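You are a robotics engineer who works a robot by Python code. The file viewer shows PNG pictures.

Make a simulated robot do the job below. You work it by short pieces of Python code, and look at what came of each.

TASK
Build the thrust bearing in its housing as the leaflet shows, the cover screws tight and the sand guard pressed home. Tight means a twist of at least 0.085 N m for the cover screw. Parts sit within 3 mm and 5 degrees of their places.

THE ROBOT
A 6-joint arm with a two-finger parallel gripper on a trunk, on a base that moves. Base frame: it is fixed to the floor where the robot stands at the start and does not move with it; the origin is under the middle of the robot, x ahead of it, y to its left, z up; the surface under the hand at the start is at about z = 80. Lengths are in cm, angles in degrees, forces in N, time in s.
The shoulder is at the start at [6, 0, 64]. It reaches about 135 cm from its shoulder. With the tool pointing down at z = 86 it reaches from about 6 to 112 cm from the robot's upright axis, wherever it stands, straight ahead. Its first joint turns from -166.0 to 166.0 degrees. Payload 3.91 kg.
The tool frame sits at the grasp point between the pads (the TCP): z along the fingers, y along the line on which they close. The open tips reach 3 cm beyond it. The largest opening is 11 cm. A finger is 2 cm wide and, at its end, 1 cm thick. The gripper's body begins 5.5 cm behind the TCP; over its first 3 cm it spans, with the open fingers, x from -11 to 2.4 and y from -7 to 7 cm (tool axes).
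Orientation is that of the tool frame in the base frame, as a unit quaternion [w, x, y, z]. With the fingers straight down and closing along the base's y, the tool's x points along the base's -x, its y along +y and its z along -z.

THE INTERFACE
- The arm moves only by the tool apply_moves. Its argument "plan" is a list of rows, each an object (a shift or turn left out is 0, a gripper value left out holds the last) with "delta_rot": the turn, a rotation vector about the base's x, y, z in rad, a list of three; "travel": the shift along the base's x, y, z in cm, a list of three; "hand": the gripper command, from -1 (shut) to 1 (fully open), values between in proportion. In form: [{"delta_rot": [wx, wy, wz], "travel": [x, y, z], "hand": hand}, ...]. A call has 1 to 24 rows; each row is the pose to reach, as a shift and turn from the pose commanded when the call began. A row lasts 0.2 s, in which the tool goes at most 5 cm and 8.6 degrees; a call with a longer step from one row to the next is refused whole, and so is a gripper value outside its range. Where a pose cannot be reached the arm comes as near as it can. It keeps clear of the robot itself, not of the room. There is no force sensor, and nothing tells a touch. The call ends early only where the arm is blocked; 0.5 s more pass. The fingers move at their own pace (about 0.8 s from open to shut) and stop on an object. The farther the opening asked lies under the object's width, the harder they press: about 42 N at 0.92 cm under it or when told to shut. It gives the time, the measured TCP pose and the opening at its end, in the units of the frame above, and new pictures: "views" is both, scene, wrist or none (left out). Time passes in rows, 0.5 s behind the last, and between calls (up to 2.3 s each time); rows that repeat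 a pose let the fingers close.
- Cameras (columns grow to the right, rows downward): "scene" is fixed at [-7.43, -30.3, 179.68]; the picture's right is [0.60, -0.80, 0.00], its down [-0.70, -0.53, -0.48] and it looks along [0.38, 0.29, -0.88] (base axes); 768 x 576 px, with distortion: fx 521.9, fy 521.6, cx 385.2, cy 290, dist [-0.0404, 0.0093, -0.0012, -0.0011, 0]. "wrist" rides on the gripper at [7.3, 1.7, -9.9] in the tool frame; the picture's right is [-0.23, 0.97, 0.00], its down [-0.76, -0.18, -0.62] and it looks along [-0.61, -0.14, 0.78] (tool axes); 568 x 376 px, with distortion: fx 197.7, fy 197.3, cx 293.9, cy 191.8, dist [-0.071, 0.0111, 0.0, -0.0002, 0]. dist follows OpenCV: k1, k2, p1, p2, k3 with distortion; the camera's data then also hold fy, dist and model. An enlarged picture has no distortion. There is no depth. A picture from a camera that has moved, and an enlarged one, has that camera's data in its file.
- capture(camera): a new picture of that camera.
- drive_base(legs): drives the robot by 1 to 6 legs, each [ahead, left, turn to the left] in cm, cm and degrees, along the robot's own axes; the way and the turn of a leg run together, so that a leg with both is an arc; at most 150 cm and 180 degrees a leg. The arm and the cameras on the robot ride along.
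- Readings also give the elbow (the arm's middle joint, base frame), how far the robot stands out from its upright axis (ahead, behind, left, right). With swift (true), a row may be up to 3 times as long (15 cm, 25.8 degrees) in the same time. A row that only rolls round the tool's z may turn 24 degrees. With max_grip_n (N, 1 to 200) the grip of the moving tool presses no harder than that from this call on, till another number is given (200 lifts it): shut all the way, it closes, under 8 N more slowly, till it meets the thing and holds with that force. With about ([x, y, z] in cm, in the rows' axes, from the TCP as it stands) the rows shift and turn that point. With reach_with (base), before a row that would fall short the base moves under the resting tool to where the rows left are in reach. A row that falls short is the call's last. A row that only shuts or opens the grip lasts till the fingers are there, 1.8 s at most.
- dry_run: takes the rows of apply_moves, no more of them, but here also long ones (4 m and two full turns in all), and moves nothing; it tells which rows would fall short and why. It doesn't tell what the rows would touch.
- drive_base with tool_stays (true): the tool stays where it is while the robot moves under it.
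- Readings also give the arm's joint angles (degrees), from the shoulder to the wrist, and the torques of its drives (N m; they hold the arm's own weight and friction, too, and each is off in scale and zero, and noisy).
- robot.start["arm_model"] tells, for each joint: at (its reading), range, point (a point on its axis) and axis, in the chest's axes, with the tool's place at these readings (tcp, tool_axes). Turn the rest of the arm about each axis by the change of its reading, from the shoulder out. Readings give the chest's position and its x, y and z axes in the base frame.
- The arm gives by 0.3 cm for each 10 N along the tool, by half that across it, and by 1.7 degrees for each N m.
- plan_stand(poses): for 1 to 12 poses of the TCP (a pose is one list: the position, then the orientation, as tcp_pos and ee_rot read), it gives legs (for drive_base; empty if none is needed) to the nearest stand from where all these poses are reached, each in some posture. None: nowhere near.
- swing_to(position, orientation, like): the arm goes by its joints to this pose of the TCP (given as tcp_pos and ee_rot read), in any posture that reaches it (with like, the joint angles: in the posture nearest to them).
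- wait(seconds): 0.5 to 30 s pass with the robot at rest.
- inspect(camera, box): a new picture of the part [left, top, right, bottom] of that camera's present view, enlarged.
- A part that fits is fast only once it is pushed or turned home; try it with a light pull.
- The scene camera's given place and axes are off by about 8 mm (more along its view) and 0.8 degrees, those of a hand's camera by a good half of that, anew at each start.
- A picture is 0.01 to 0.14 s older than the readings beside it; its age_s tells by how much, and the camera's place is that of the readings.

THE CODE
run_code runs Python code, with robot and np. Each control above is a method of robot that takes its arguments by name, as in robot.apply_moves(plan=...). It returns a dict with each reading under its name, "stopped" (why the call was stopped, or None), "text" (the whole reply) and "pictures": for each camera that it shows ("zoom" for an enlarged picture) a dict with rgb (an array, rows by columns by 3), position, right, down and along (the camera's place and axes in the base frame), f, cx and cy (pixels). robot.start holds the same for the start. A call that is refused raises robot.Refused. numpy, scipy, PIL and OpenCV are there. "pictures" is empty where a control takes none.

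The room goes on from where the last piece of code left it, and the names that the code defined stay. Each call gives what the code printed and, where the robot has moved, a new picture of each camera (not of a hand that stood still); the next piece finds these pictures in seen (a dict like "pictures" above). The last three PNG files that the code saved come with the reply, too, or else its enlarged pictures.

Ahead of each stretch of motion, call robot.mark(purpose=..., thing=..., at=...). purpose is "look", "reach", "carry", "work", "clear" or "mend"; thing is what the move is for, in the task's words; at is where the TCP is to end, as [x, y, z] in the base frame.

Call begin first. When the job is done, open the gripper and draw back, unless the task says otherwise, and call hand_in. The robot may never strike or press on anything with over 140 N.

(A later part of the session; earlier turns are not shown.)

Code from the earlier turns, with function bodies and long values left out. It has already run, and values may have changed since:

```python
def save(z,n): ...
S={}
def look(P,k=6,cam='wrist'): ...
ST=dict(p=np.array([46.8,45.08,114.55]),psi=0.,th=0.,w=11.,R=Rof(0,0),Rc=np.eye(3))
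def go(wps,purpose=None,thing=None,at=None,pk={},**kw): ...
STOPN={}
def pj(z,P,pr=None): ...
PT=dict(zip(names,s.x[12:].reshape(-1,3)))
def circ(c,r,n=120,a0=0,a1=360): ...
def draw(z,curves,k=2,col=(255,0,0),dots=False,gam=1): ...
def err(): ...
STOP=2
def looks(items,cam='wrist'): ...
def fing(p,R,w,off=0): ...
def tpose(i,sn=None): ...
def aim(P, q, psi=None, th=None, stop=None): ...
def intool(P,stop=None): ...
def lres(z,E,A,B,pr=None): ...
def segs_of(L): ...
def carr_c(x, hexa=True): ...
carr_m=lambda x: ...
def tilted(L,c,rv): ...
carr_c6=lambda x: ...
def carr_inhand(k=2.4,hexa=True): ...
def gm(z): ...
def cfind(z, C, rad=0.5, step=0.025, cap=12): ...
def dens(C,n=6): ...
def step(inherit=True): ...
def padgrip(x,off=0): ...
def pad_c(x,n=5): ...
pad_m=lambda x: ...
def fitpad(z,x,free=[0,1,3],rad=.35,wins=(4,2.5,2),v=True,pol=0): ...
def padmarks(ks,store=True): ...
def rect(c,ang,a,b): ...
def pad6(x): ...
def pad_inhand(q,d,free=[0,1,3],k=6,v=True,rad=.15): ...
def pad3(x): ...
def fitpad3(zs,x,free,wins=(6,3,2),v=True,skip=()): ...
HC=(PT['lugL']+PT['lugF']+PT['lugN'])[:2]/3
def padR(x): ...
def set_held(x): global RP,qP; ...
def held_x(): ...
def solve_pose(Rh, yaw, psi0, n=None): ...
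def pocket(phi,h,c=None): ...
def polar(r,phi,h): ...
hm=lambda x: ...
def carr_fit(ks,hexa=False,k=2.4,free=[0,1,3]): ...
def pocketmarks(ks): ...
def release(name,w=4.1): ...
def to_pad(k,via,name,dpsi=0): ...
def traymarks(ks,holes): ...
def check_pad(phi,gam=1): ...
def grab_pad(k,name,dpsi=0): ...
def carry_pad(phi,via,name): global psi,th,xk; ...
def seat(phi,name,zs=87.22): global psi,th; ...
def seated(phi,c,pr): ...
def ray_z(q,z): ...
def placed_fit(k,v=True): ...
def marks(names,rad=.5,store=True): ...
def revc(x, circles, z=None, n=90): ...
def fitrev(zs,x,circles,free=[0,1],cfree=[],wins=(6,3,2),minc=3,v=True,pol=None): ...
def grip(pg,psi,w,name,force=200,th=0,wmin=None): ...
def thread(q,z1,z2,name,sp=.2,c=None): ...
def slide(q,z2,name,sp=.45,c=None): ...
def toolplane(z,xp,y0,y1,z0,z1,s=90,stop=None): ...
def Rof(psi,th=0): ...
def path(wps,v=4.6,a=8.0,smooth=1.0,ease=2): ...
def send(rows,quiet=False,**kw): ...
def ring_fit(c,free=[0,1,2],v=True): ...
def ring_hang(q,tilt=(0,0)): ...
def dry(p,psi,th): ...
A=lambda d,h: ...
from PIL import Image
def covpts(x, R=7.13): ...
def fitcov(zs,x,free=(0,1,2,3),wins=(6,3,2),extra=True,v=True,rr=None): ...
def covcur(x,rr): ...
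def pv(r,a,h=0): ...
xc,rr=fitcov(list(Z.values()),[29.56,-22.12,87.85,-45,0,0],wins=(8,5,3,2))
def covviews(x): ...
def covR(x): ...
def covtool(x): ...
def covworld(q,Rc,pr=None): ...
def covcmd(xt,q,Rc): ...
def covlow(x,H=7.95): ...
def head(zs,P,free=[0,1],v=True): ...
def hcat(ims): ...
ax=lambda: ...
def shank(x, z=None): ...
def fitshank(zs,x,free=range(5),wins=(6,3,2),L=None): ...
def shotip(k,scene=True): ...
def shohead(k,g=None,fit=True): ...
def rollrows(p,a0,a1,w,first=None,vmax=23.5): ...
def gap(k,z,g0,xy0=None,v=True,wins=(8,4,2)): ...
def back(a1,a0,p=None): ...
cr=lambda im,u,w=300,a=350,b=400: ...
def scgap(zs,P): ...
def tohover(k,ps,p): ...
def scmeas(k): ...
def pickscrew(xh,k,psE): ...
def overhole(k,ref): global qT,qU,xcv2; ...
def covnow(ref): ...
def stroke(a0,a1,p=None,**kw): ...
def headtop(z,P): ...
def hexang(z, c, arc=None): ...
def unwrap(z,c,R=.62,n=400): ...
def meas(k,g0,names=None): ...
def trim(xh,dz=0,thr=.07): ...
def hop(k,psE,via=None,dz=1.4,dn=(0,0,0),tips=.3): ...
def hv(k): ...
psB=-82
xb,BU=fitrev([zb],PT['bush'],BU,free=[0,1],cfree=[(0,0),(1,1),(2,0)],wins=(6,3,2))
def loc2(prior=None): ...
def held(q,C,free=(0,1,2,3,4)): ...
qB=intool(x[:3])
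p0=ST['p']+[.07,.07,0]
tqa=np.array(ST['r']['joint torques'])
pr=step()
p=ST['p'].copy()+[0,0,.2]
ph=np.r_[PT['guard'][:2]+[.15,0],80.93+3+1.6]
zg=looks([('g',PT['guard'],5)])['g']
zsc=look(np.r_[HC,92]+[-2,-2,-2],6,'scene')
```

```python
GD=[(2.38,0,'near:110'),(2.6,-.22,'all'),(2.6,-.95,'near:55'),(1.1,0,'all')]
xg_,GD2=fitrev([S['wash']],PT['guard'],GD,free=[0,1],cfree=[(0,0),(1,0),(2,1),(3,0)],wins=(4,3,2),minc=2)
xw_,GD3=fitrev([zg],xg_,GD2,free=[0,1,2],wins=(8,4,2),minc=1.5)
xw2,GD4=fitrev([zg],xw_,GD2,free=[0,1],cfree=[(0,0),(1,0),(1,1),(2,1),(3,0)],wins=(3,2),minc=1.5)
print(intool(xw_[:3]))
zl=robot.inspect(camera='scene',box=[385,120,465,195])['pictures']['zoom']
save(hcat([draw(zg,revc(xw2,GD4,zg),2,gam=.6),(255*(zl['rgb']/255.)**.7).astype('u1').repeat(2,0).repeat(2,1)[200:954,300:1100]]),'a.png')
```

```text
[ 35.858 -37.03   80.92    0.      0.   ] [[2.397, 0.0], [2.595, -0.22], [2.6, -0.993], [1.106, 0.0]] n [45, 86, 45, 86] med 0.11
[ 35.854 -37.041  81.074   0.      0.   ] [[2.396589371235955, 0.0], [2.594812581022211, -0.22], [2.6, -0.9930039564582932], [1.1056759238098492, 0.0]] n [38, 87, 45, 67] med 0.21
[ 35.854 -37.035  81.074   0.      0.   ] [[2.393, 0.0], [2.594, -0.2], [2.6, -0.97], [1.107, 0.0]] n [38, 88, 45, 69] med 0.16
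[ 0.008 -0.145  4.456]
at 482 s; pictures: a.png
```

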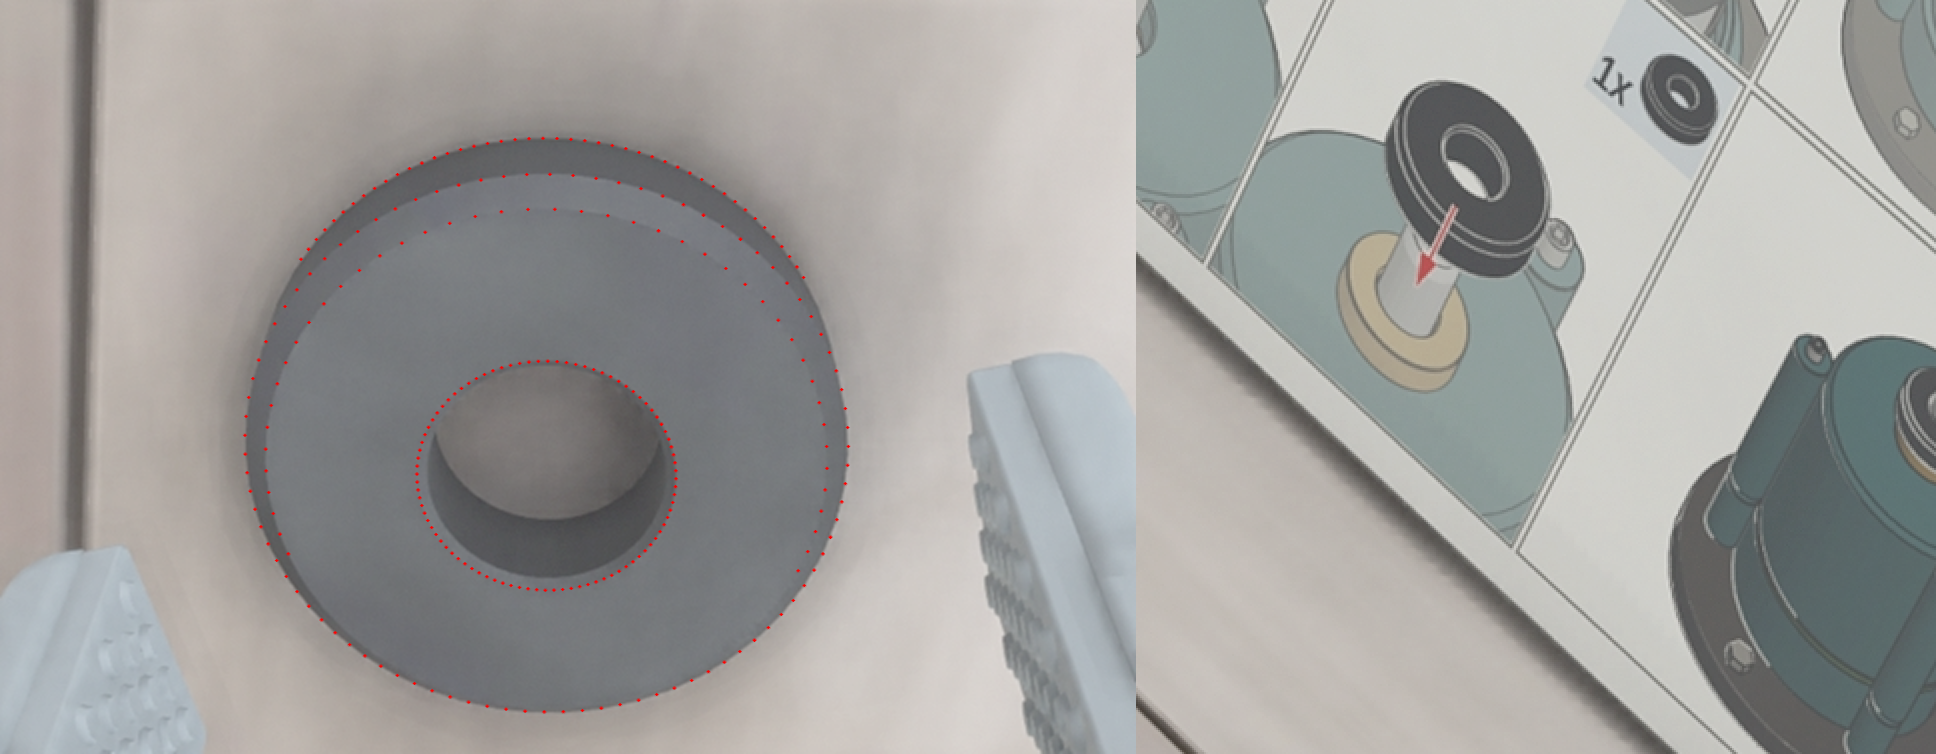

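```python
GD=GD4
pg=aim(xw2[:3],[0,0,2.04])
robot.mark(purpose='reach',thing='sand guard',at=[round(float(a),1) for a in pg])
rows=path([(pg+[0,0,.9],psB,0,6.3,.3),(pg,psB,0,6.1,.18)],smooth=.3,ease=1)
r=send(rows+[(pg,psB,0,6.1),(pg,psB,0,0)]);step()
zb=looks([('b',xw2[:3],5)])['b']
x,_=fitrev([zb],xw2,GD,free=[0,1,2],wins=(10,5,3,2),minc=1.5);qG=intool(x[:3]);print(qG)
assert 4.9<r['width']<5.35
ph=np.r_[HC+[.06,-.13],94.85+.9+1.2+qG[2]]
go([(pg+[0,0,4],psB,0,0,.7),(pg+[4,14,14],psB,0,0),(ph+[-1.3,-4,1.0],psB,0,0),(ph,psB,0,0,.45)],'carry','sand guard',at=[49.5,7.3,96.0],pk=dict(smooth=.9,ease=1.5));step(False)
def held(q,C,free=(0,1,2,3,4),k=5):
    p_,R_=tpose(STOP);P=p_+R_@q;z=looks([('b',P,k)])['b'];zs=look(P-[0,0,1],6,'scene')
    x,_=fitrev([z],P,C,free=list(free),wins=(6,3,2),minc=1.5);xs,_=fitrev([zs],x,C,free=[0,1],wins=(6,4,2),v=False,minc=2)
    print('in tool',intool(x[:3]),'off shaft',x[:2]-PT['shaft'][:2],'scene',xs[:2]-[49.528,7.3],'z',round(x[2],2))
    save(hcat([draw(z,revc(x,C,z)+[circ(PT['shaft'],.81,60)],2,gam=.7),cr(draw(zs,revc(x,C,zs),4,gam=.7),pj(zs,x[:3])*4,400,300,454)]),'a.png');return x
loc2();x=held(qG,GD);qG=intool(x[:3])
```

```text
cmd [ 35.854 -37.035  83.114] -82 0 | tcp [35.59, -37.11, 83.15] w 5.05 j [51.5, -8.1, 0.0, 124.1, 0.1, 64.0, 30.5] tq [-0.38, -15.73, 0.24, -19.94, -0.12, -0.13, -0.03] t 484.3
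stop 141 read-cmd [-0.2   -0.118  0.002] [ 0.26  -0.032 -0.156]
[ 35.856 -37.154  81.023   0.      0.   ] [[2.3928381883289496, 0.0], [2.593906681668362, -0.1996978514982102], [2.6, -0.9701469544437192], [1.1073634644971535, 0.0]] n [40, 82, 44, 76] med 0.17
[-0.119 -0.014  2.091]
cmd [49.535  7.142 99.041] -82.0 0.0 | tcp [49.24, 7.15, 98.99] w 5.05 j [-9.2, -15.3, 0.0, 113.3, 0.0, 82.0, 91.3] tq [-0.27, -9.16, -0.05, -20.11, -0.32, -0.07, -0.1] t 488.3
stop 142 read-cmd [-0.209  0.047 -0.01 ] [ 0.154  0.076 -0.149]
marks [('boltF', [0.13, -0.1])]
hL [ 0.13  -0.074] 19.5
hF [ 0.144 -0.067] 14.9
hN weak 2.0808557427613086
located [-0.137  0.064 -0.005  0.071 -0.02  -0.04 ] res px [0.  0.  0.4]
[49.4    7.076 96.93  -0.124  0.025] [[2.3928381883289496, 0.0], [2.593906681668362, -0.1996978514982102], [2.6, -0.9701469544437192], [1.1073634644971535, 0.0]] n [40, 79, 45, 55] med 0.16
in tool [-0.131 -0.017  2.106] off shaft [-0.086 -0.198] scene [-0.09  -0.224] z 96.93
at 488 s; pictures: scene, wrist, a.png
```

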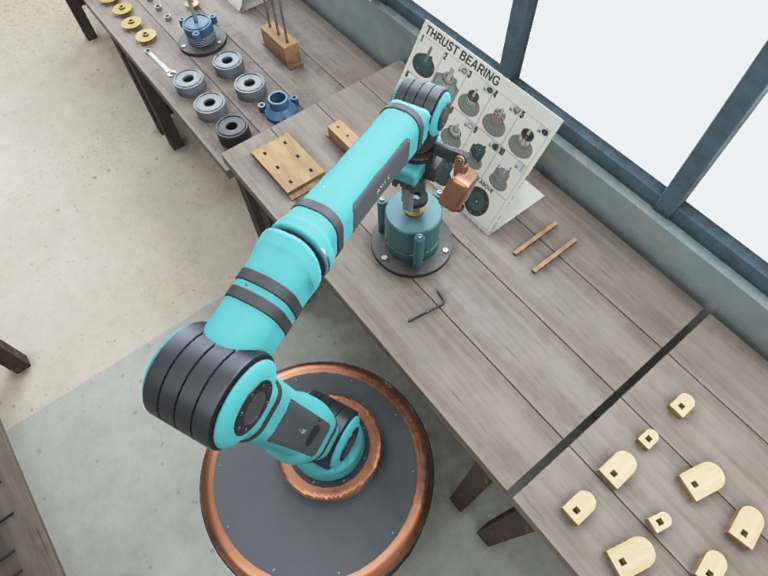

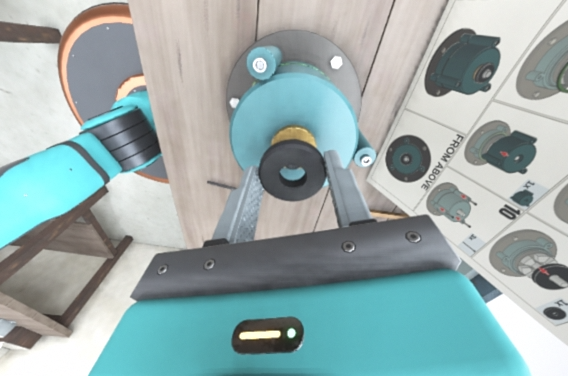

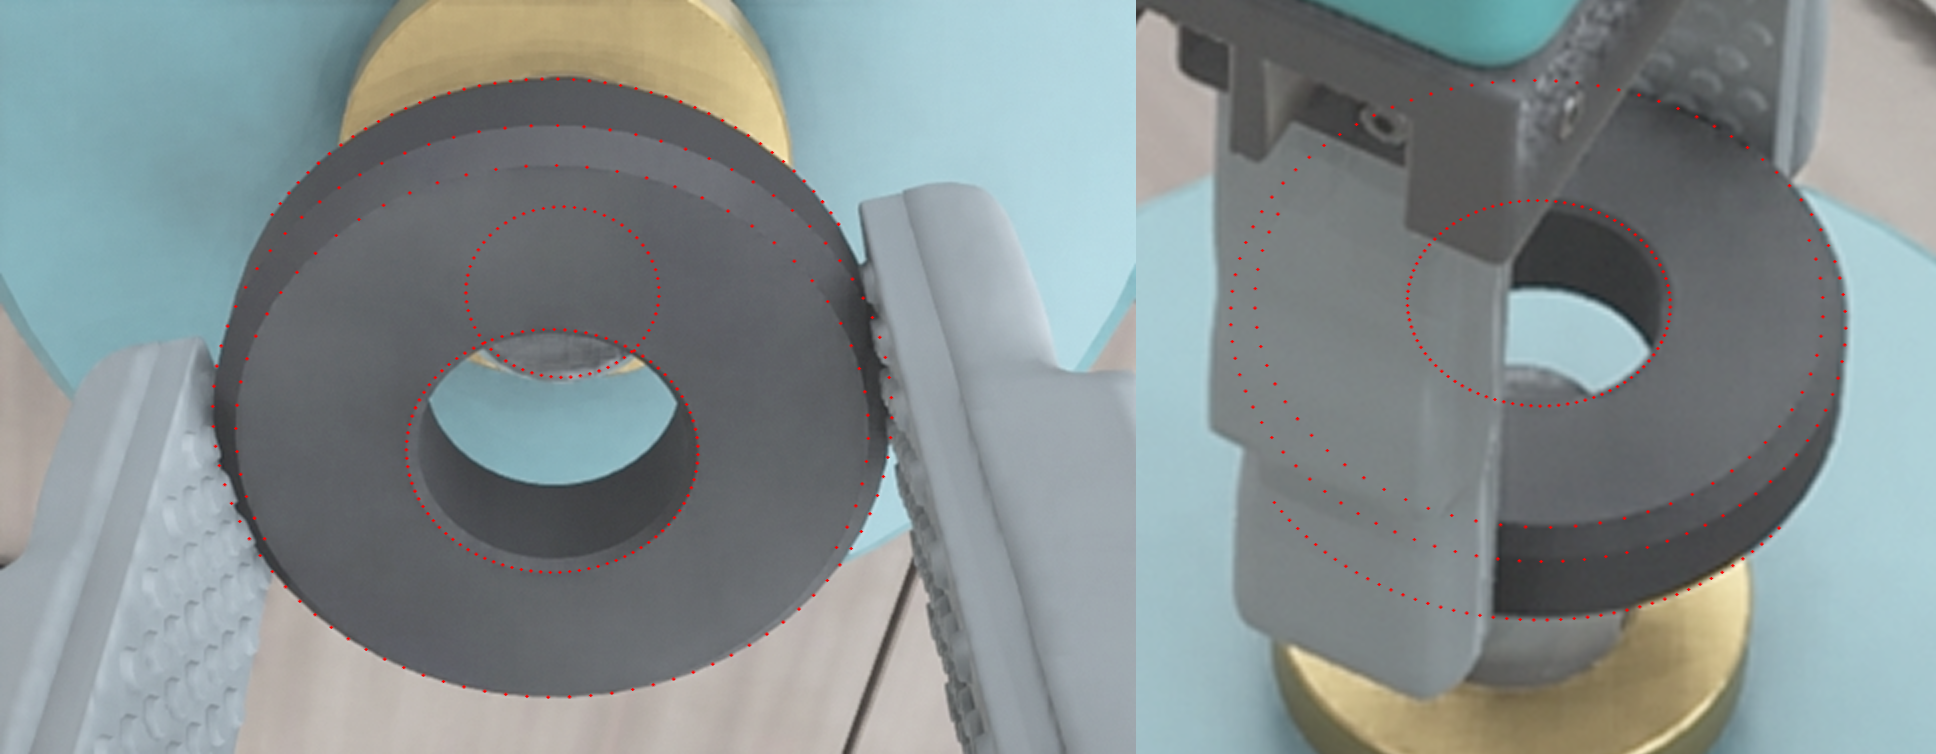

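```python
p0=ST['p']+[.085,.2,0];tqa=np.array(ST['r']['joint torques'])
go([(p0-[0,0,.6],psB,0,0,.15),(p0-[0,0,1.75],psB,0,0,.1)],'carry','sand guard',at=[49.5,7.3,96.0],pk=dict(smooth=.3,ease=1));pr=step()
print(np.array(ST['r']['joint torques'])-tqa)
loc2(pr);x=held(qG,GD)
```

```text
cmd [49.62   7.342 97.291] -82.0 0.0 | tcp [49.38, 7.21, 97.36] w 5.05 j [-9.4, -15.0, 0.0, 114.8, 0.1, 80.2, 91.4] tq [0.33, -8.69, 0.02, -20.2, -0.48, -0.44, -0.14] t 489.6
stop 143 read-cmd [-0.286  0.038  0.116] [ 0.275  0.203 -0.152]
[ 0.6   0.47  0.07 -0.09 -0.16 -0.37 -0.04]
marks [('boltF', [-0.02, 0.0])]
hL [0.007 0.026] 18.6
hF [-0.03   0.071] 16.7
hN weak 2.281864645009621
located [-0.13   0.039  0.064  0.147  0.011 -0.05 ] res px [0.1 0.3 0.5]
[49.488  7.254 95.252 -0.044  0.035] [[2.3928381883289496, 0.0], [2.593906681668362, -0.1996978514982102], [2.6, -0.9701469544437192], [1.1073634644971535, 0.0]] n [40, 79, 42, 65] med 0.16
in tool [-0.13  -0.019  2.103] off shaft [ 0.002 -0.02 ] scene [-0.009 -0.036] z 95.25
at 490 s; pictures: scene, wrist, a.png
```

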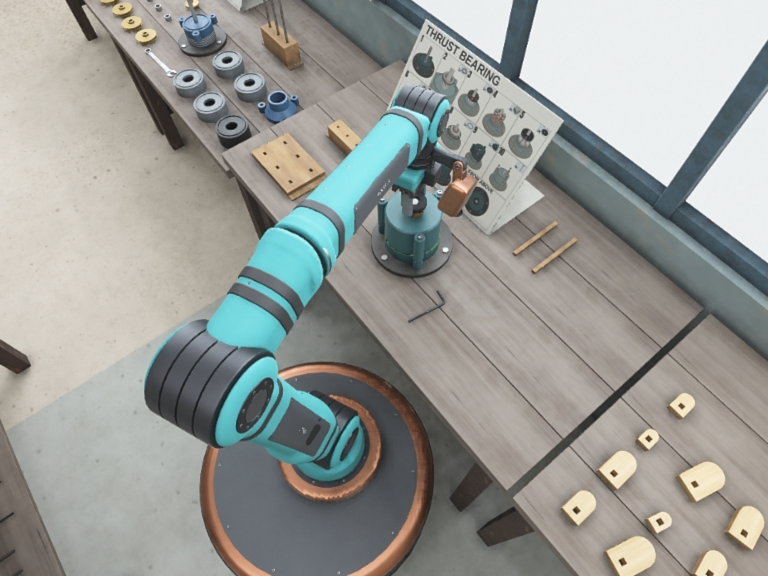

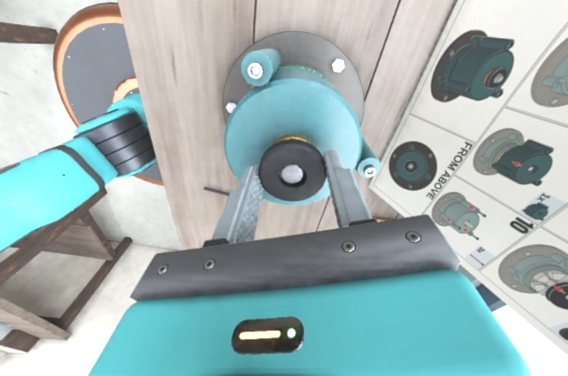

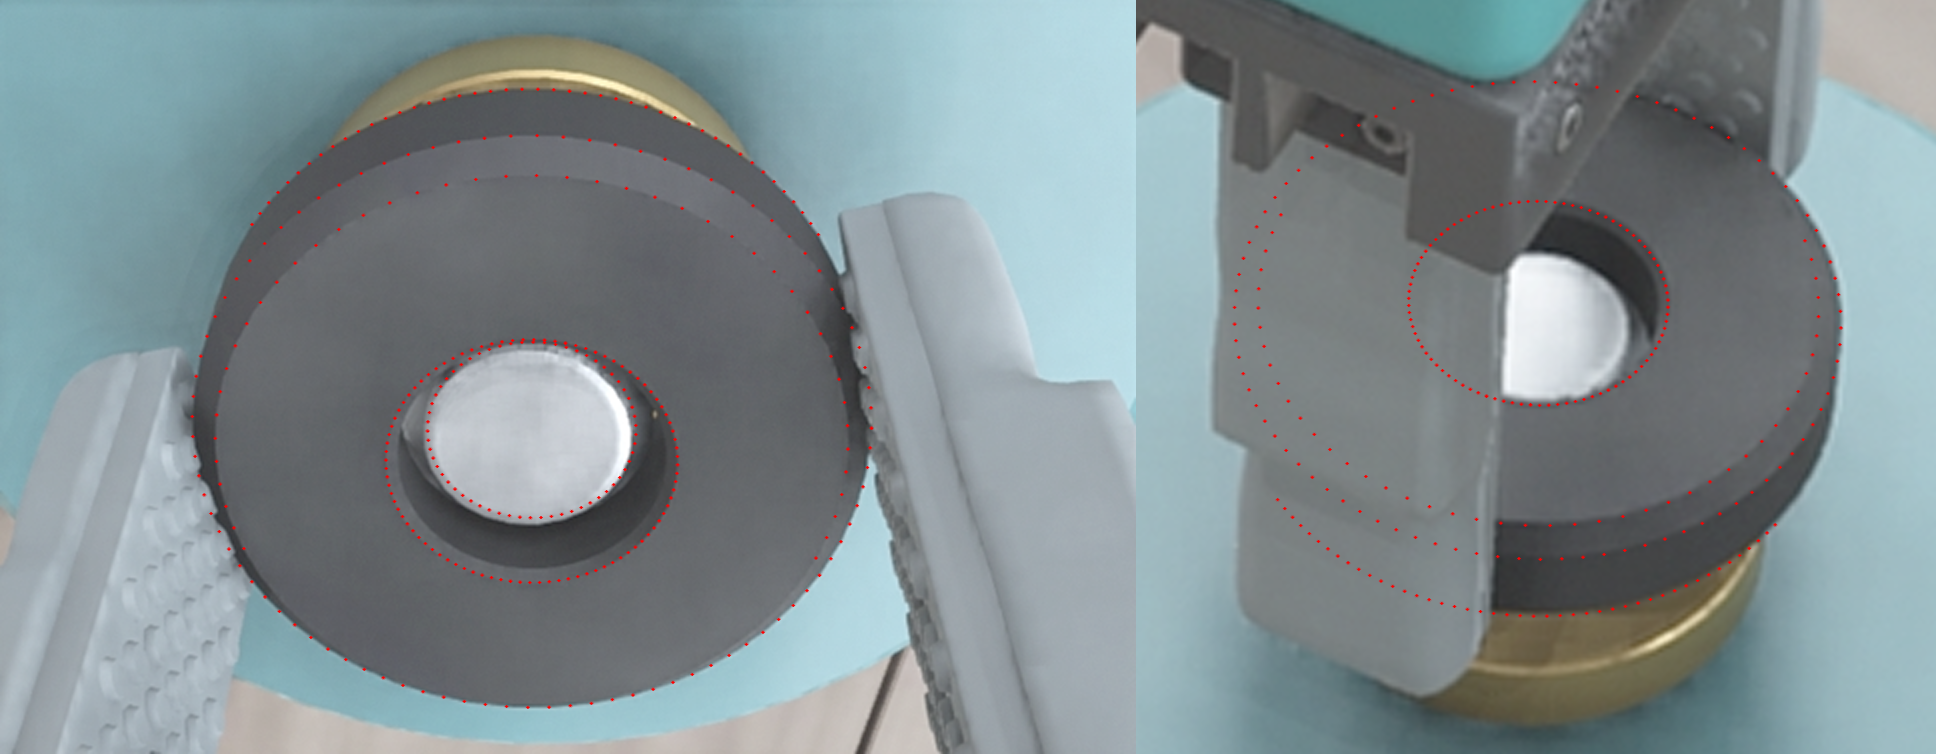

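```python
p0=ST['p']+[0.01,-.02,0];zstart=x[2]
go([(p0-[0,0,2.05],psB,0,0,.1)],'work','sand guard',at=[49.5,7.3,96.0],pk=dict(smooth=.3,ease=1));pr=step()
print(np.array(ST['r']['joint torques'])-tqa)
STOPN[STOP][2]=ST['r']['tcp_pos'][2]-ST['p'][2]
loc2(STOPN[STOP].copy());x=held(qG,GD)
```

```text
cmd [49.63   7.322 95.241] -82.0 0.0 | tcp [49.37, 7.26, 96.17] w 5.05 j [-9.4, -14.7, 0.0, 115.9, 0.1, 79.0, 91.5] tq [0.37, 2.34, -0.04, -10.98, -0.67, -2.01, -0.14] t 491.0
stop 144 read-cmd [-0.247  0.101  0.93 ] [ 0.236  0.161 -0.141]
[ 0.64 11.5   0.01  9.13 -0.35 -1.94 -0.04]
marks [('boltF', [0.0, -0.02])]
hL [ 0.04  -0.031] 17.7
hF [ 0.029 -0.007] 16.5
hN weak 1.9024454302637128
located [-0.169  0.071  0.953  0.14   0.004 -0.079] res px [0.  0.1 0.1]
[49.458  7.27  94.097 -0.006  0.004] [[2.3928381883289496, 0.0], [2.593906681668362, -0.1996978514982102], [2.6, -0.9701469544437192], [1.1073634644971535, 0.0]] n [38, 78, 45, 47] med 0.19
in tool [-0.126 -0.019  2.096] off shaft [-0.028 -0.004] scene [-0.039 -0.016] z 94.1
at 491 s; pictures: scene, wrist, a.png
```

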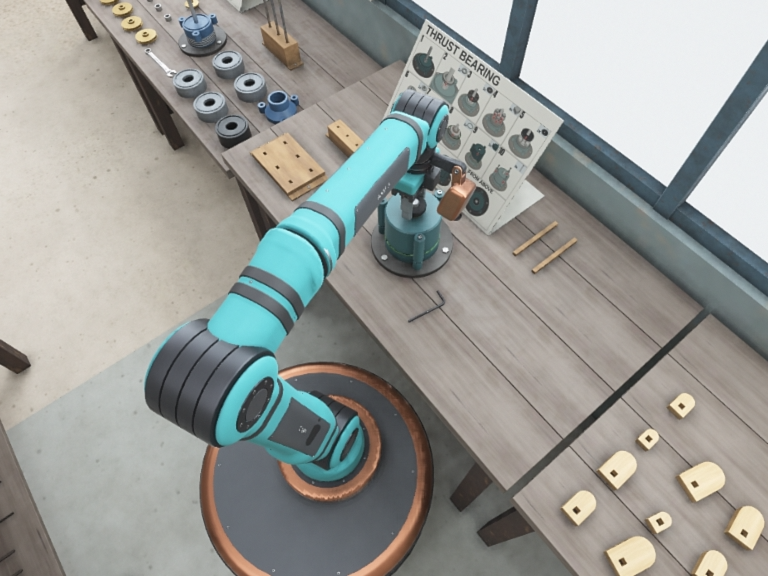

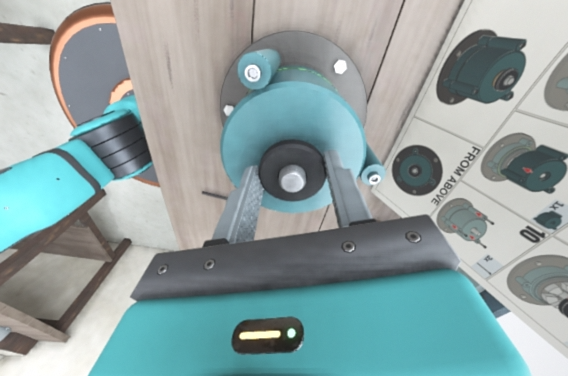

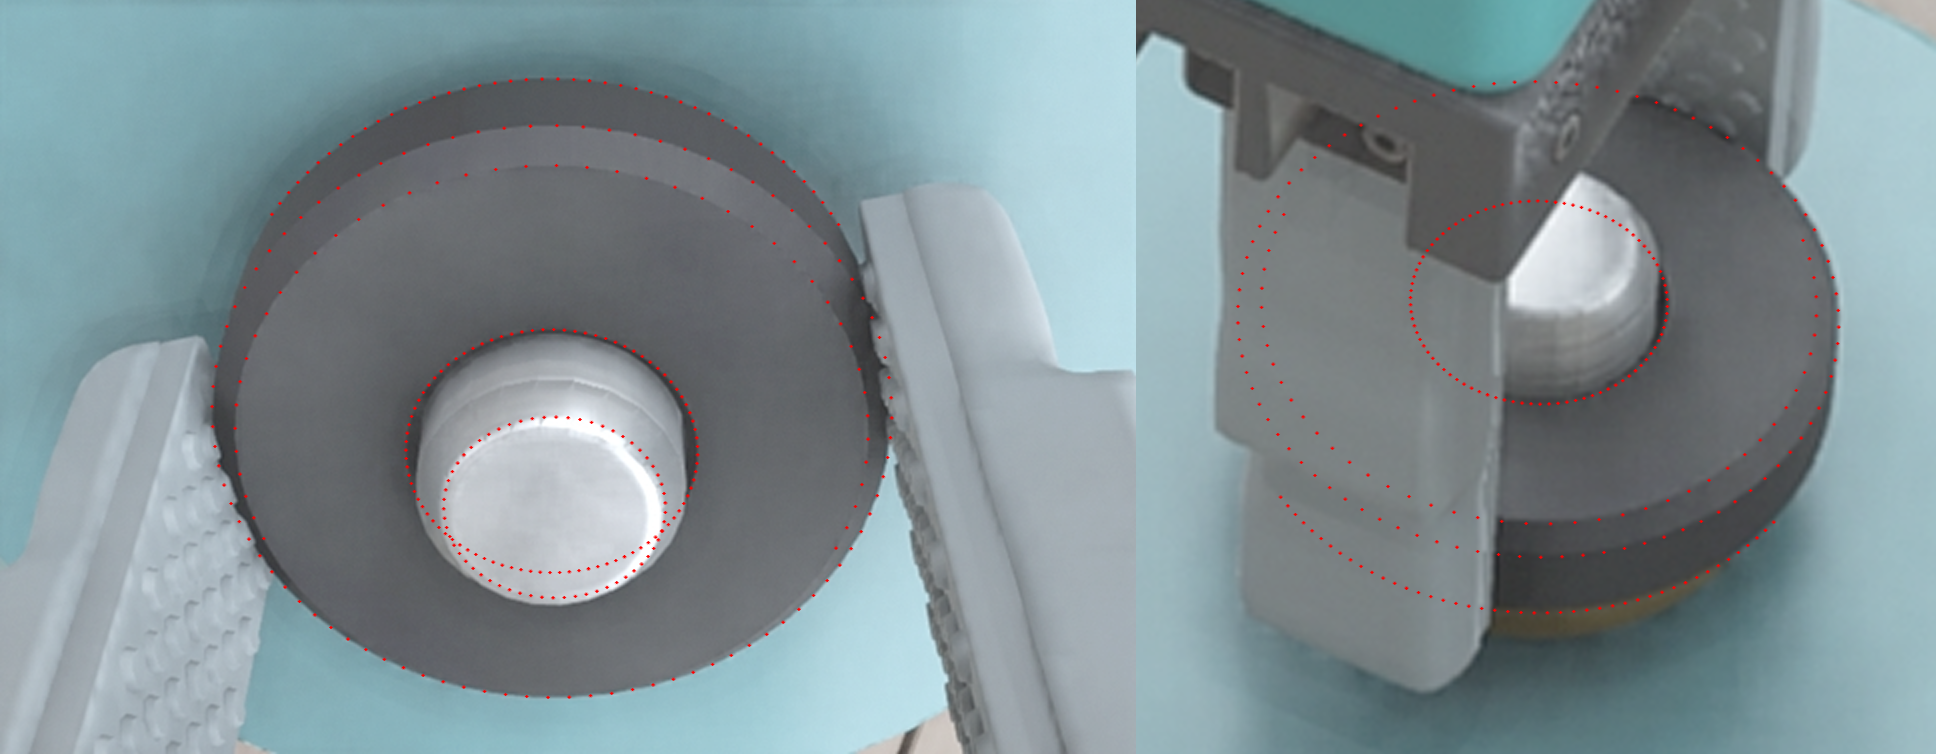

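```python
z1=x[2];p1=ST['p'].copy()
go([(p1-[0,0,.9],psB,0,0,.08)],'work','sand guard',at=[49.5,7.3,96.0],pk=dict(smooth=.3,ease=.5));pr=step()
print(np.array(ST['r']['joint torques'])-tqa)
STOPN[STOP][2]=ST['r']['tcp_pos'][2]-ST['p'][2]
loc2(STOPN[STOP].copy());x=held(qG,GD)
```

```text
cmd [49.63   7.322 94.341] -82.0 0.0 | tcp [49.25, 7.25, 95.47] w 5.05 j [-9.4, -14.7, 0.0, 116.5, 0.1, 78.2, 91.6] tq [0.75, 3.56, 0.3, -6.02, -0.69, -1.12, -0.15] t 492.1
stop 145 read-cmd [-0.241 -0.093  1.292] [ 0.203 -0.03  -0.268]
[ 1.02 12.72  0.35 14.09 -0.37 -1.05 -0.05]
marks [('boltF', [-0.05, 0.03])]
hL [-0.002  0.021] 17.7
hF [-0.049  0.127] 17.6
hN weak 2.3237718177526445
located [-0.166  0.053  1.235  0.157 -0.027 -0.213] res px [0.  0.3 0.7]
[49.473  7.343 93.584  1.32   1.686] [[2.3928381883289496, 0.0], [2.593906681668362, -0.1996978514982102], [2.6, -0.9701469544437192], [1.1073634644971535, 0.0]] n [20, 23, 34, 16] med 0.76
in tool [-0.038  0.002  1.992] off shaft [-0.013  0.069] scene [-0.05  0.15] z 93.58
at 492 s; pictures: scene, wrist, a.png
```

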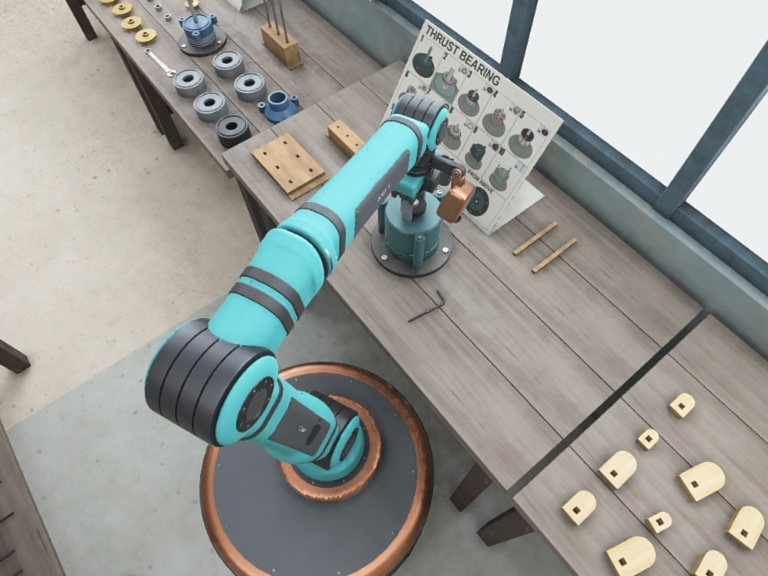

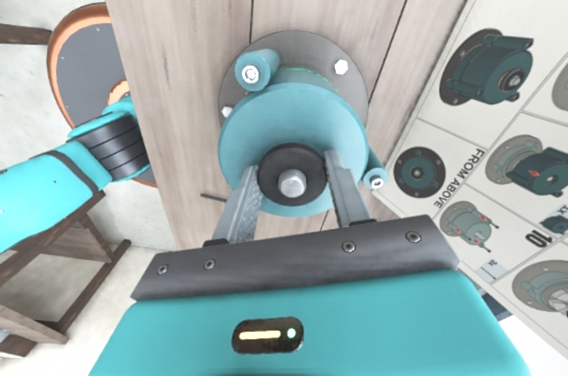

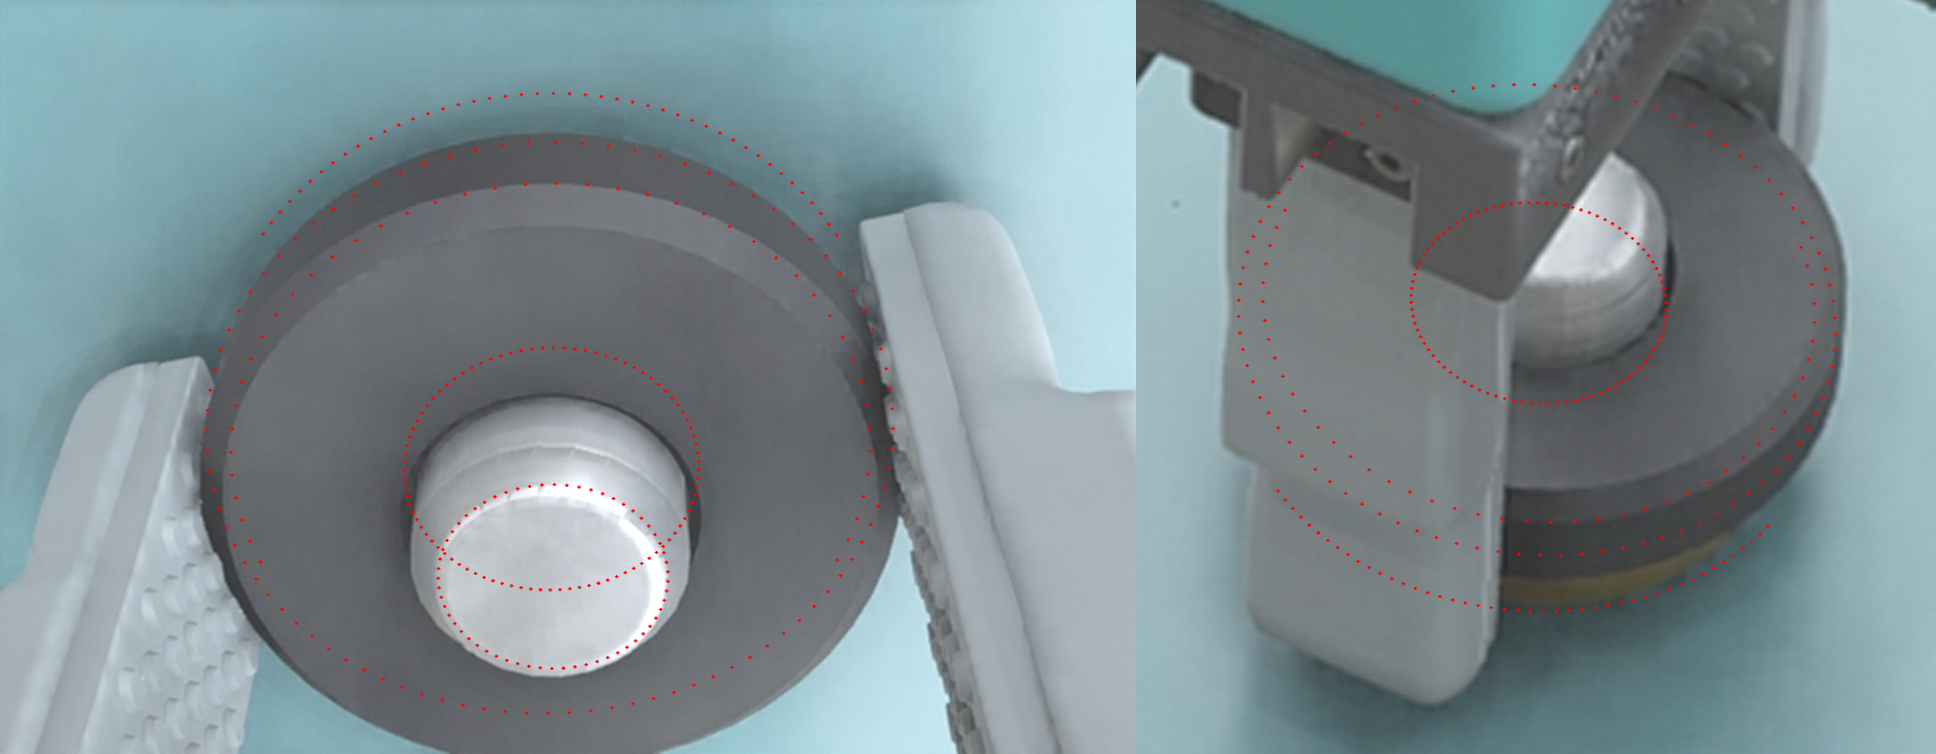

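```python
x=held(np.array([-.11,-.02,1.5]),GD,free=(0,1,2));qG2=intool(x[:3])
zs=look(np.r_[HC,93],6,'scene');xs,_=fitrev([zs],np.r_[49.51,7.29,94.05],[(2.393,0,'near:50'),(2.594,-.2,'near:50'),(2.6,-.98,'near:50')],free=[2],wins=(4,2),minc=2)
save(cr(draw(zs,[],6,gam=.6),pj(zs,x[:3])*6,650,400,650),'b.png')
```

```text
[49.461  7.268 94.102  0.     0.   ] [[2.3928381883289496, 0.0], [2.593906681668362, -0.1996978514982102], [2.6, -0.9701469544437192], [1.1073634644971535, 0.0]] n [40, 81, 45, 41] med 0.17
in tool [-0.109 -0.019  1.473] off shaft [-0.025 -0.006] scene [-0.044 -0.019] z 94.1
[49.51  7.29 94.07  0.    0.  ] [[2.393, 0.0], [2.594, -0.2], [2.6, -0.98]] n [26, 26, 29] med 0.13
at 492 s; pictures: a.png, b.png
```

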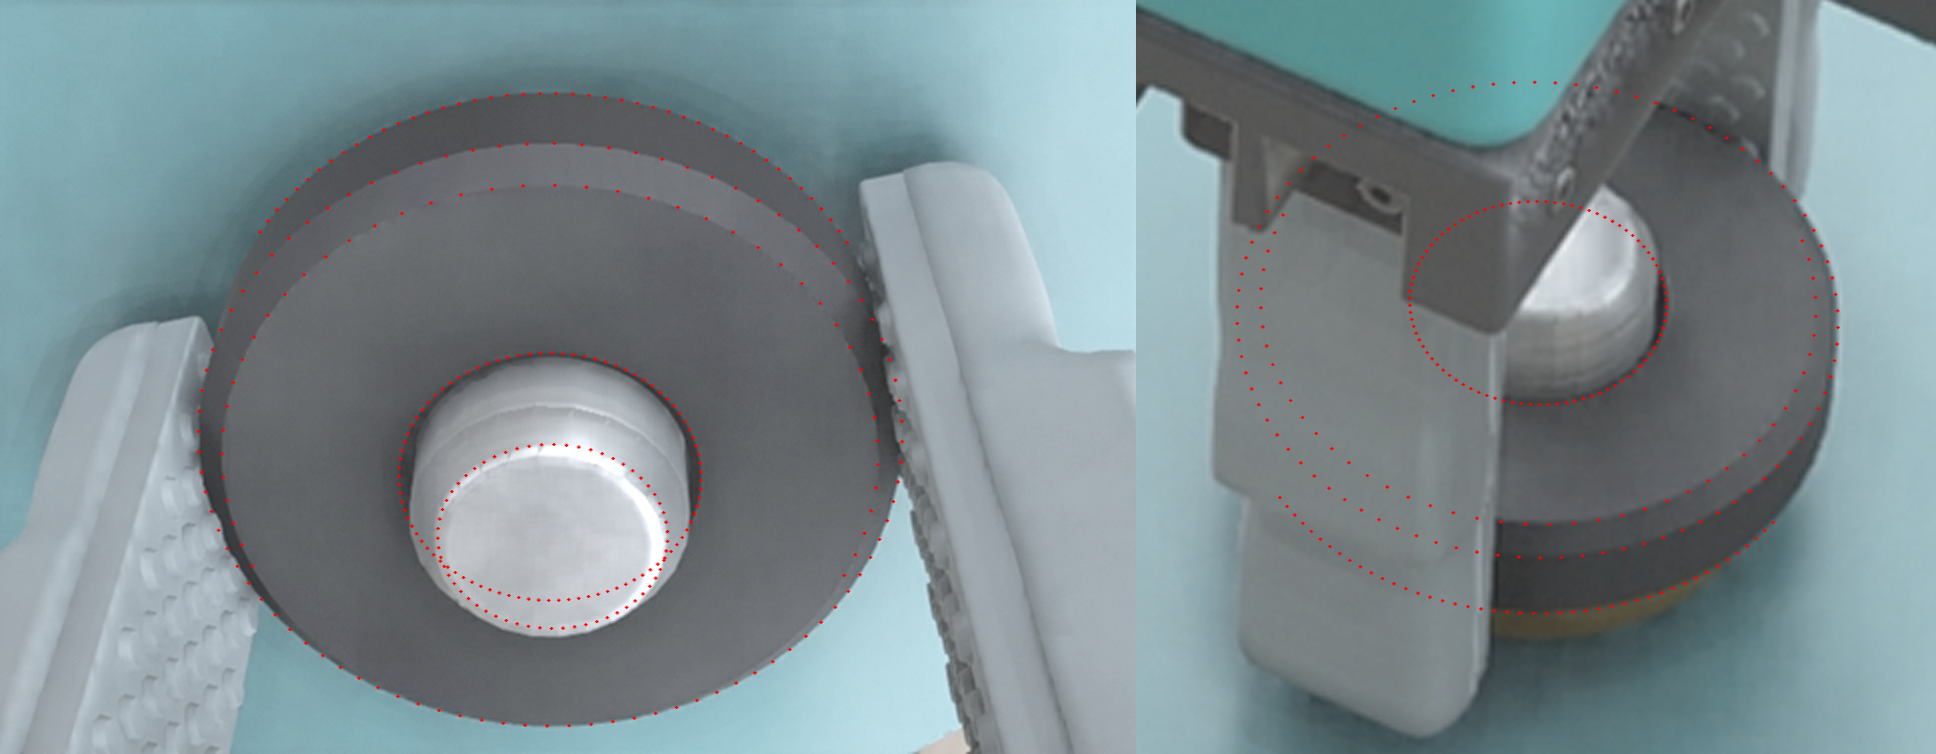

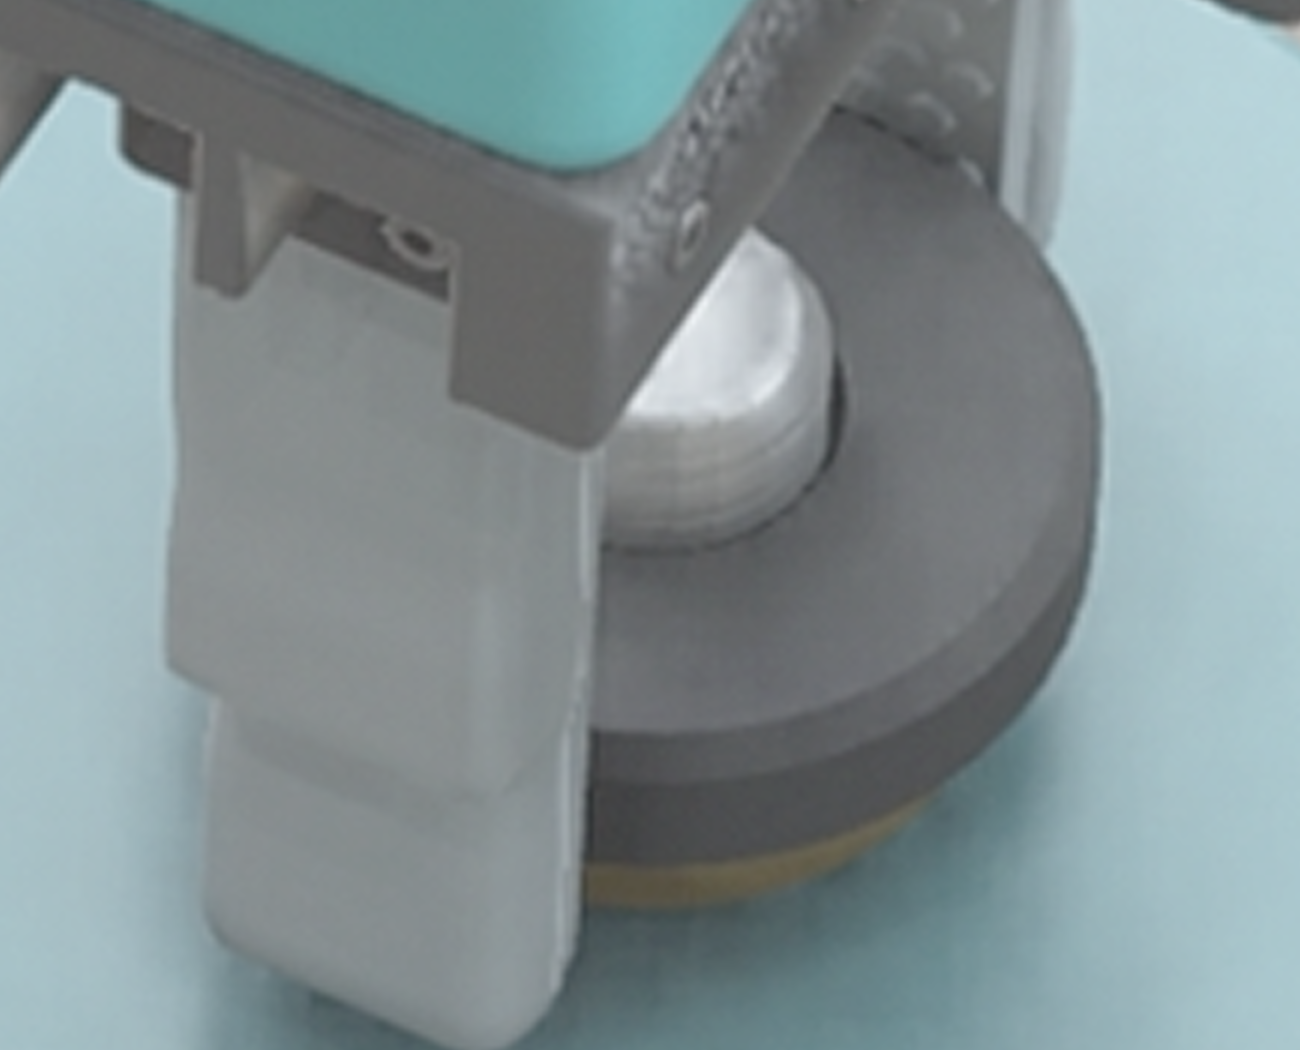

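```python
pz=tpose(STOP)[0][2];p1=np.r_[ST['p'][:2]+[.02,-.02],pz+.38]
go([(p1,psB,0,0,.12)],'work','sand guard',at=[49.5,7.3,95.6],pk=dict(smooth=.3,ease=.8));pr=step()
print(np.array(ST['r']['joint torques'])-tqa)
STOPN[STOP][2]=ST['r']['tcp_pos'][2]-ST['p'][2]
loc2(STOPN[STOP].copy());x=held(qG2,GD,free=(0,1,2))
zs=look(np.r_[HC,93],6,'scene');xs,_=fitrev([zs],np.r_[49.51,7.29,x[2]-.03],[(2.393,0,'near:50'),(2.594,-.2,'near:50'),(2.6,-.98,'near:50')],free=[2],wins=(4,2),minc=2)
```

```text
cmd [49.65   7.302 95.956] -82.0 0.0 | tcp [49.25, 7.25, 95.46] w 5.03 j [-9.4, -14.8, 0.0, 116.6, 0.1, 78.3, 91.6] tq [-0.64, -11.65, 0.37, -25.7, -0.4, -1.69, -0.12] t 493.1
stop 146 read-cmd [-0.261 -0.08  -0.337] [ 0.168  0.059 -0.232]
[-0.37 -2.49  0.42 -5.59 -0.08 -1.62 -0.02]
marks [('boltF', [0.0, 0.0])]
hL [ 0.043 -0.009] 17.3
hF [-0.018  0.054] 18.4
hN weak 2.393634655396093
located [-0.187  0.071 -0.402  0.142  0.054 -0.212] res px [0.1 0.2 0.4]
[49.458  7.27  94.106  0.     0.   ] [[2.3928381883289496, 0.0], [2.593906681668362, -0.1996978514982102], [2.6, -0.9701469544437192], [1.1073634644971535, 0.0]] n [41, 80, 45, 44] med 0.19
in tool [-0.105 -0.018  1.447] off shaft [-0.029 -0.004] scene [-0.044 -0.018] z 94.11
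[49.51   7.29  94.077  0.     0.   ] [[2.393, 0.0], [2.594, -0.2], [2.6, -0.98]] n [26, 25, 30] med 0.1
at 493 s; pictures: scene, wrist, a.png
```

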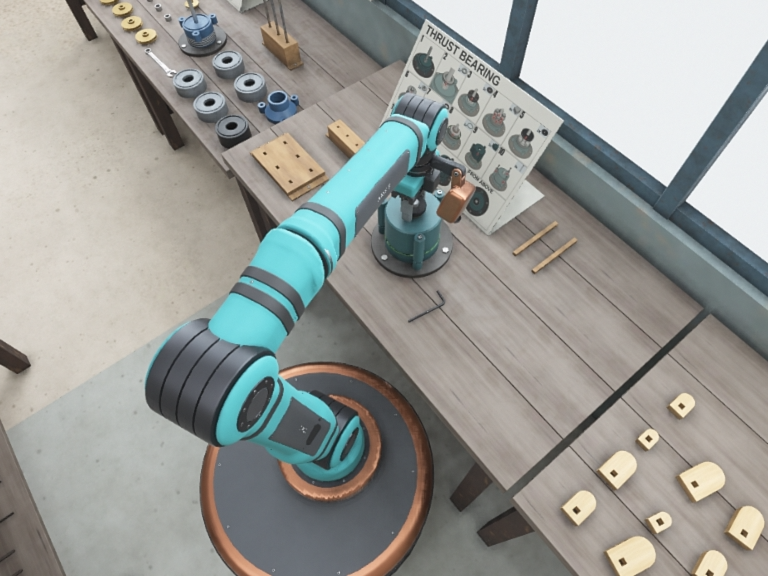

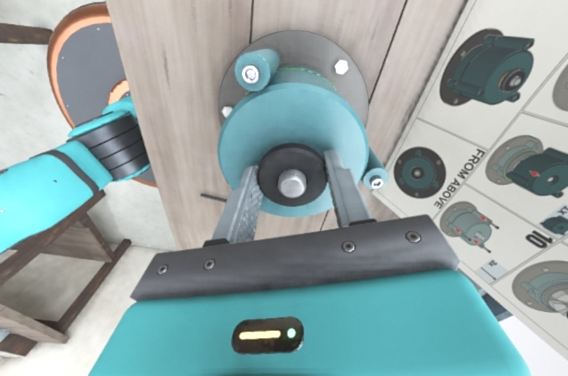

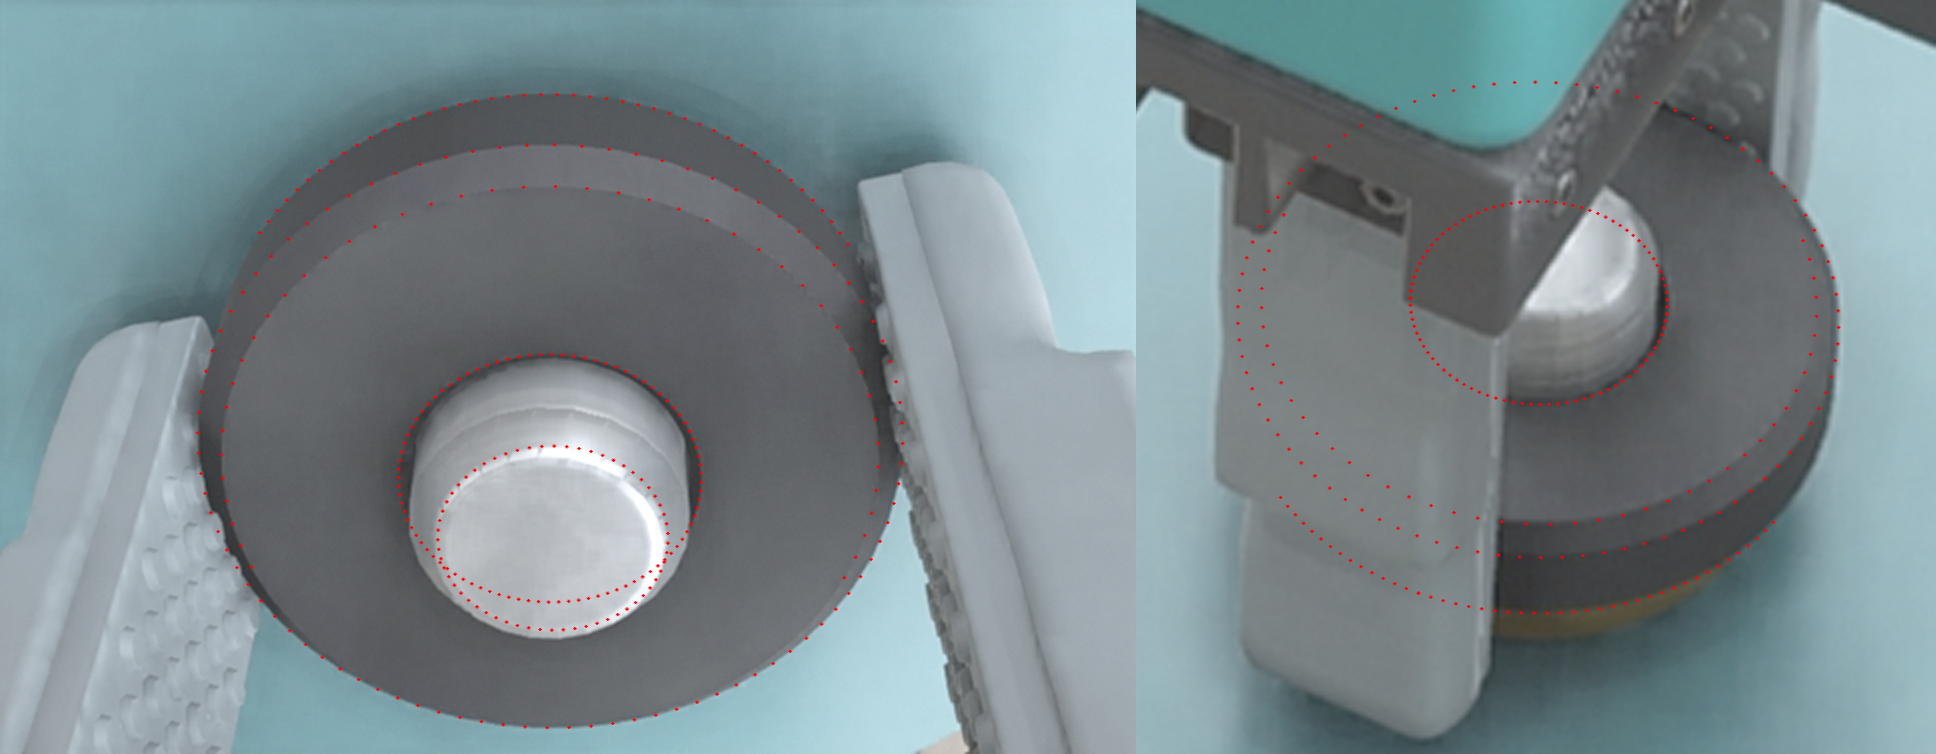

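```python
p=np.r_[ST['p'][:2]-[.05,0],pz]
pe=np.array([40,-14,110.])
robot.mark(purpose='clear',thing='sand guard',at=[40,-14,110])
send([(p,psB,0,0),(p,psB,0,6.8)],quiet=True)
go([(p+[0,0,5.5],psB,0,7.5,.55),(p+[-2,-5,11],psB,0,10),(pe,psB,0,11)],pk=dict(smooth=1.2,ease=2));step(False)
zsc=look(np.r_[HC,92]+[-2,-2,-3],6,'scene')
xs,_=fitrev([zsc],np.r_[49.51,7.29,94.07],[(2.393,0,'all'),(2.594,-.2,'near:70'),(2.6,-.98,'near:50')],free=[2],wins=(4,2),minc=2)
xf,_=fitcov([zsc],np.r_[49.55,7.3,91.99,-14.7,0,0],free=(0,1,3),wins=(5,3,2),rr=rr,extra=False)
save(draw(zsc,[],2,gam=.8),'a.png')
Image.fromarray(robot.capture(camera='scene')['pictures']['scene']['rgb']).resize((1536,1152)).save('b.png')
```

```text
cmd [ 40. -14. 110.] -82.0 0.0 | tcp [40.06, -14.07, 110.15] w 10.95 j [22.5, -21.6, 0.0, 106.4, 0.0, 95.1, 59.5] tq [-0.45, -2.9, 0.07, -20.3, -0.2, 0.07, -0.12] t 496.4
stop 147 read-cmd [-0.031 -0.039  0.002] [ 0.057 -0.046 -0.133]
[49.51   7.29  94.064  0.     0.   ] [[2.393, 0.0], [2.594, -0.2], [2.6, -0.98]] n [7, 10, 4] med 0.64
[ 49.576   7.32   91.99  -14.859   0.      0.   ] [0.344 1.094 5.811 1.598] n [(4, 15), (5, 26), (6, 2), (7, 5)] med 0.25
at 496 s; pictures: scene, wrist, a.png, b.png
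```

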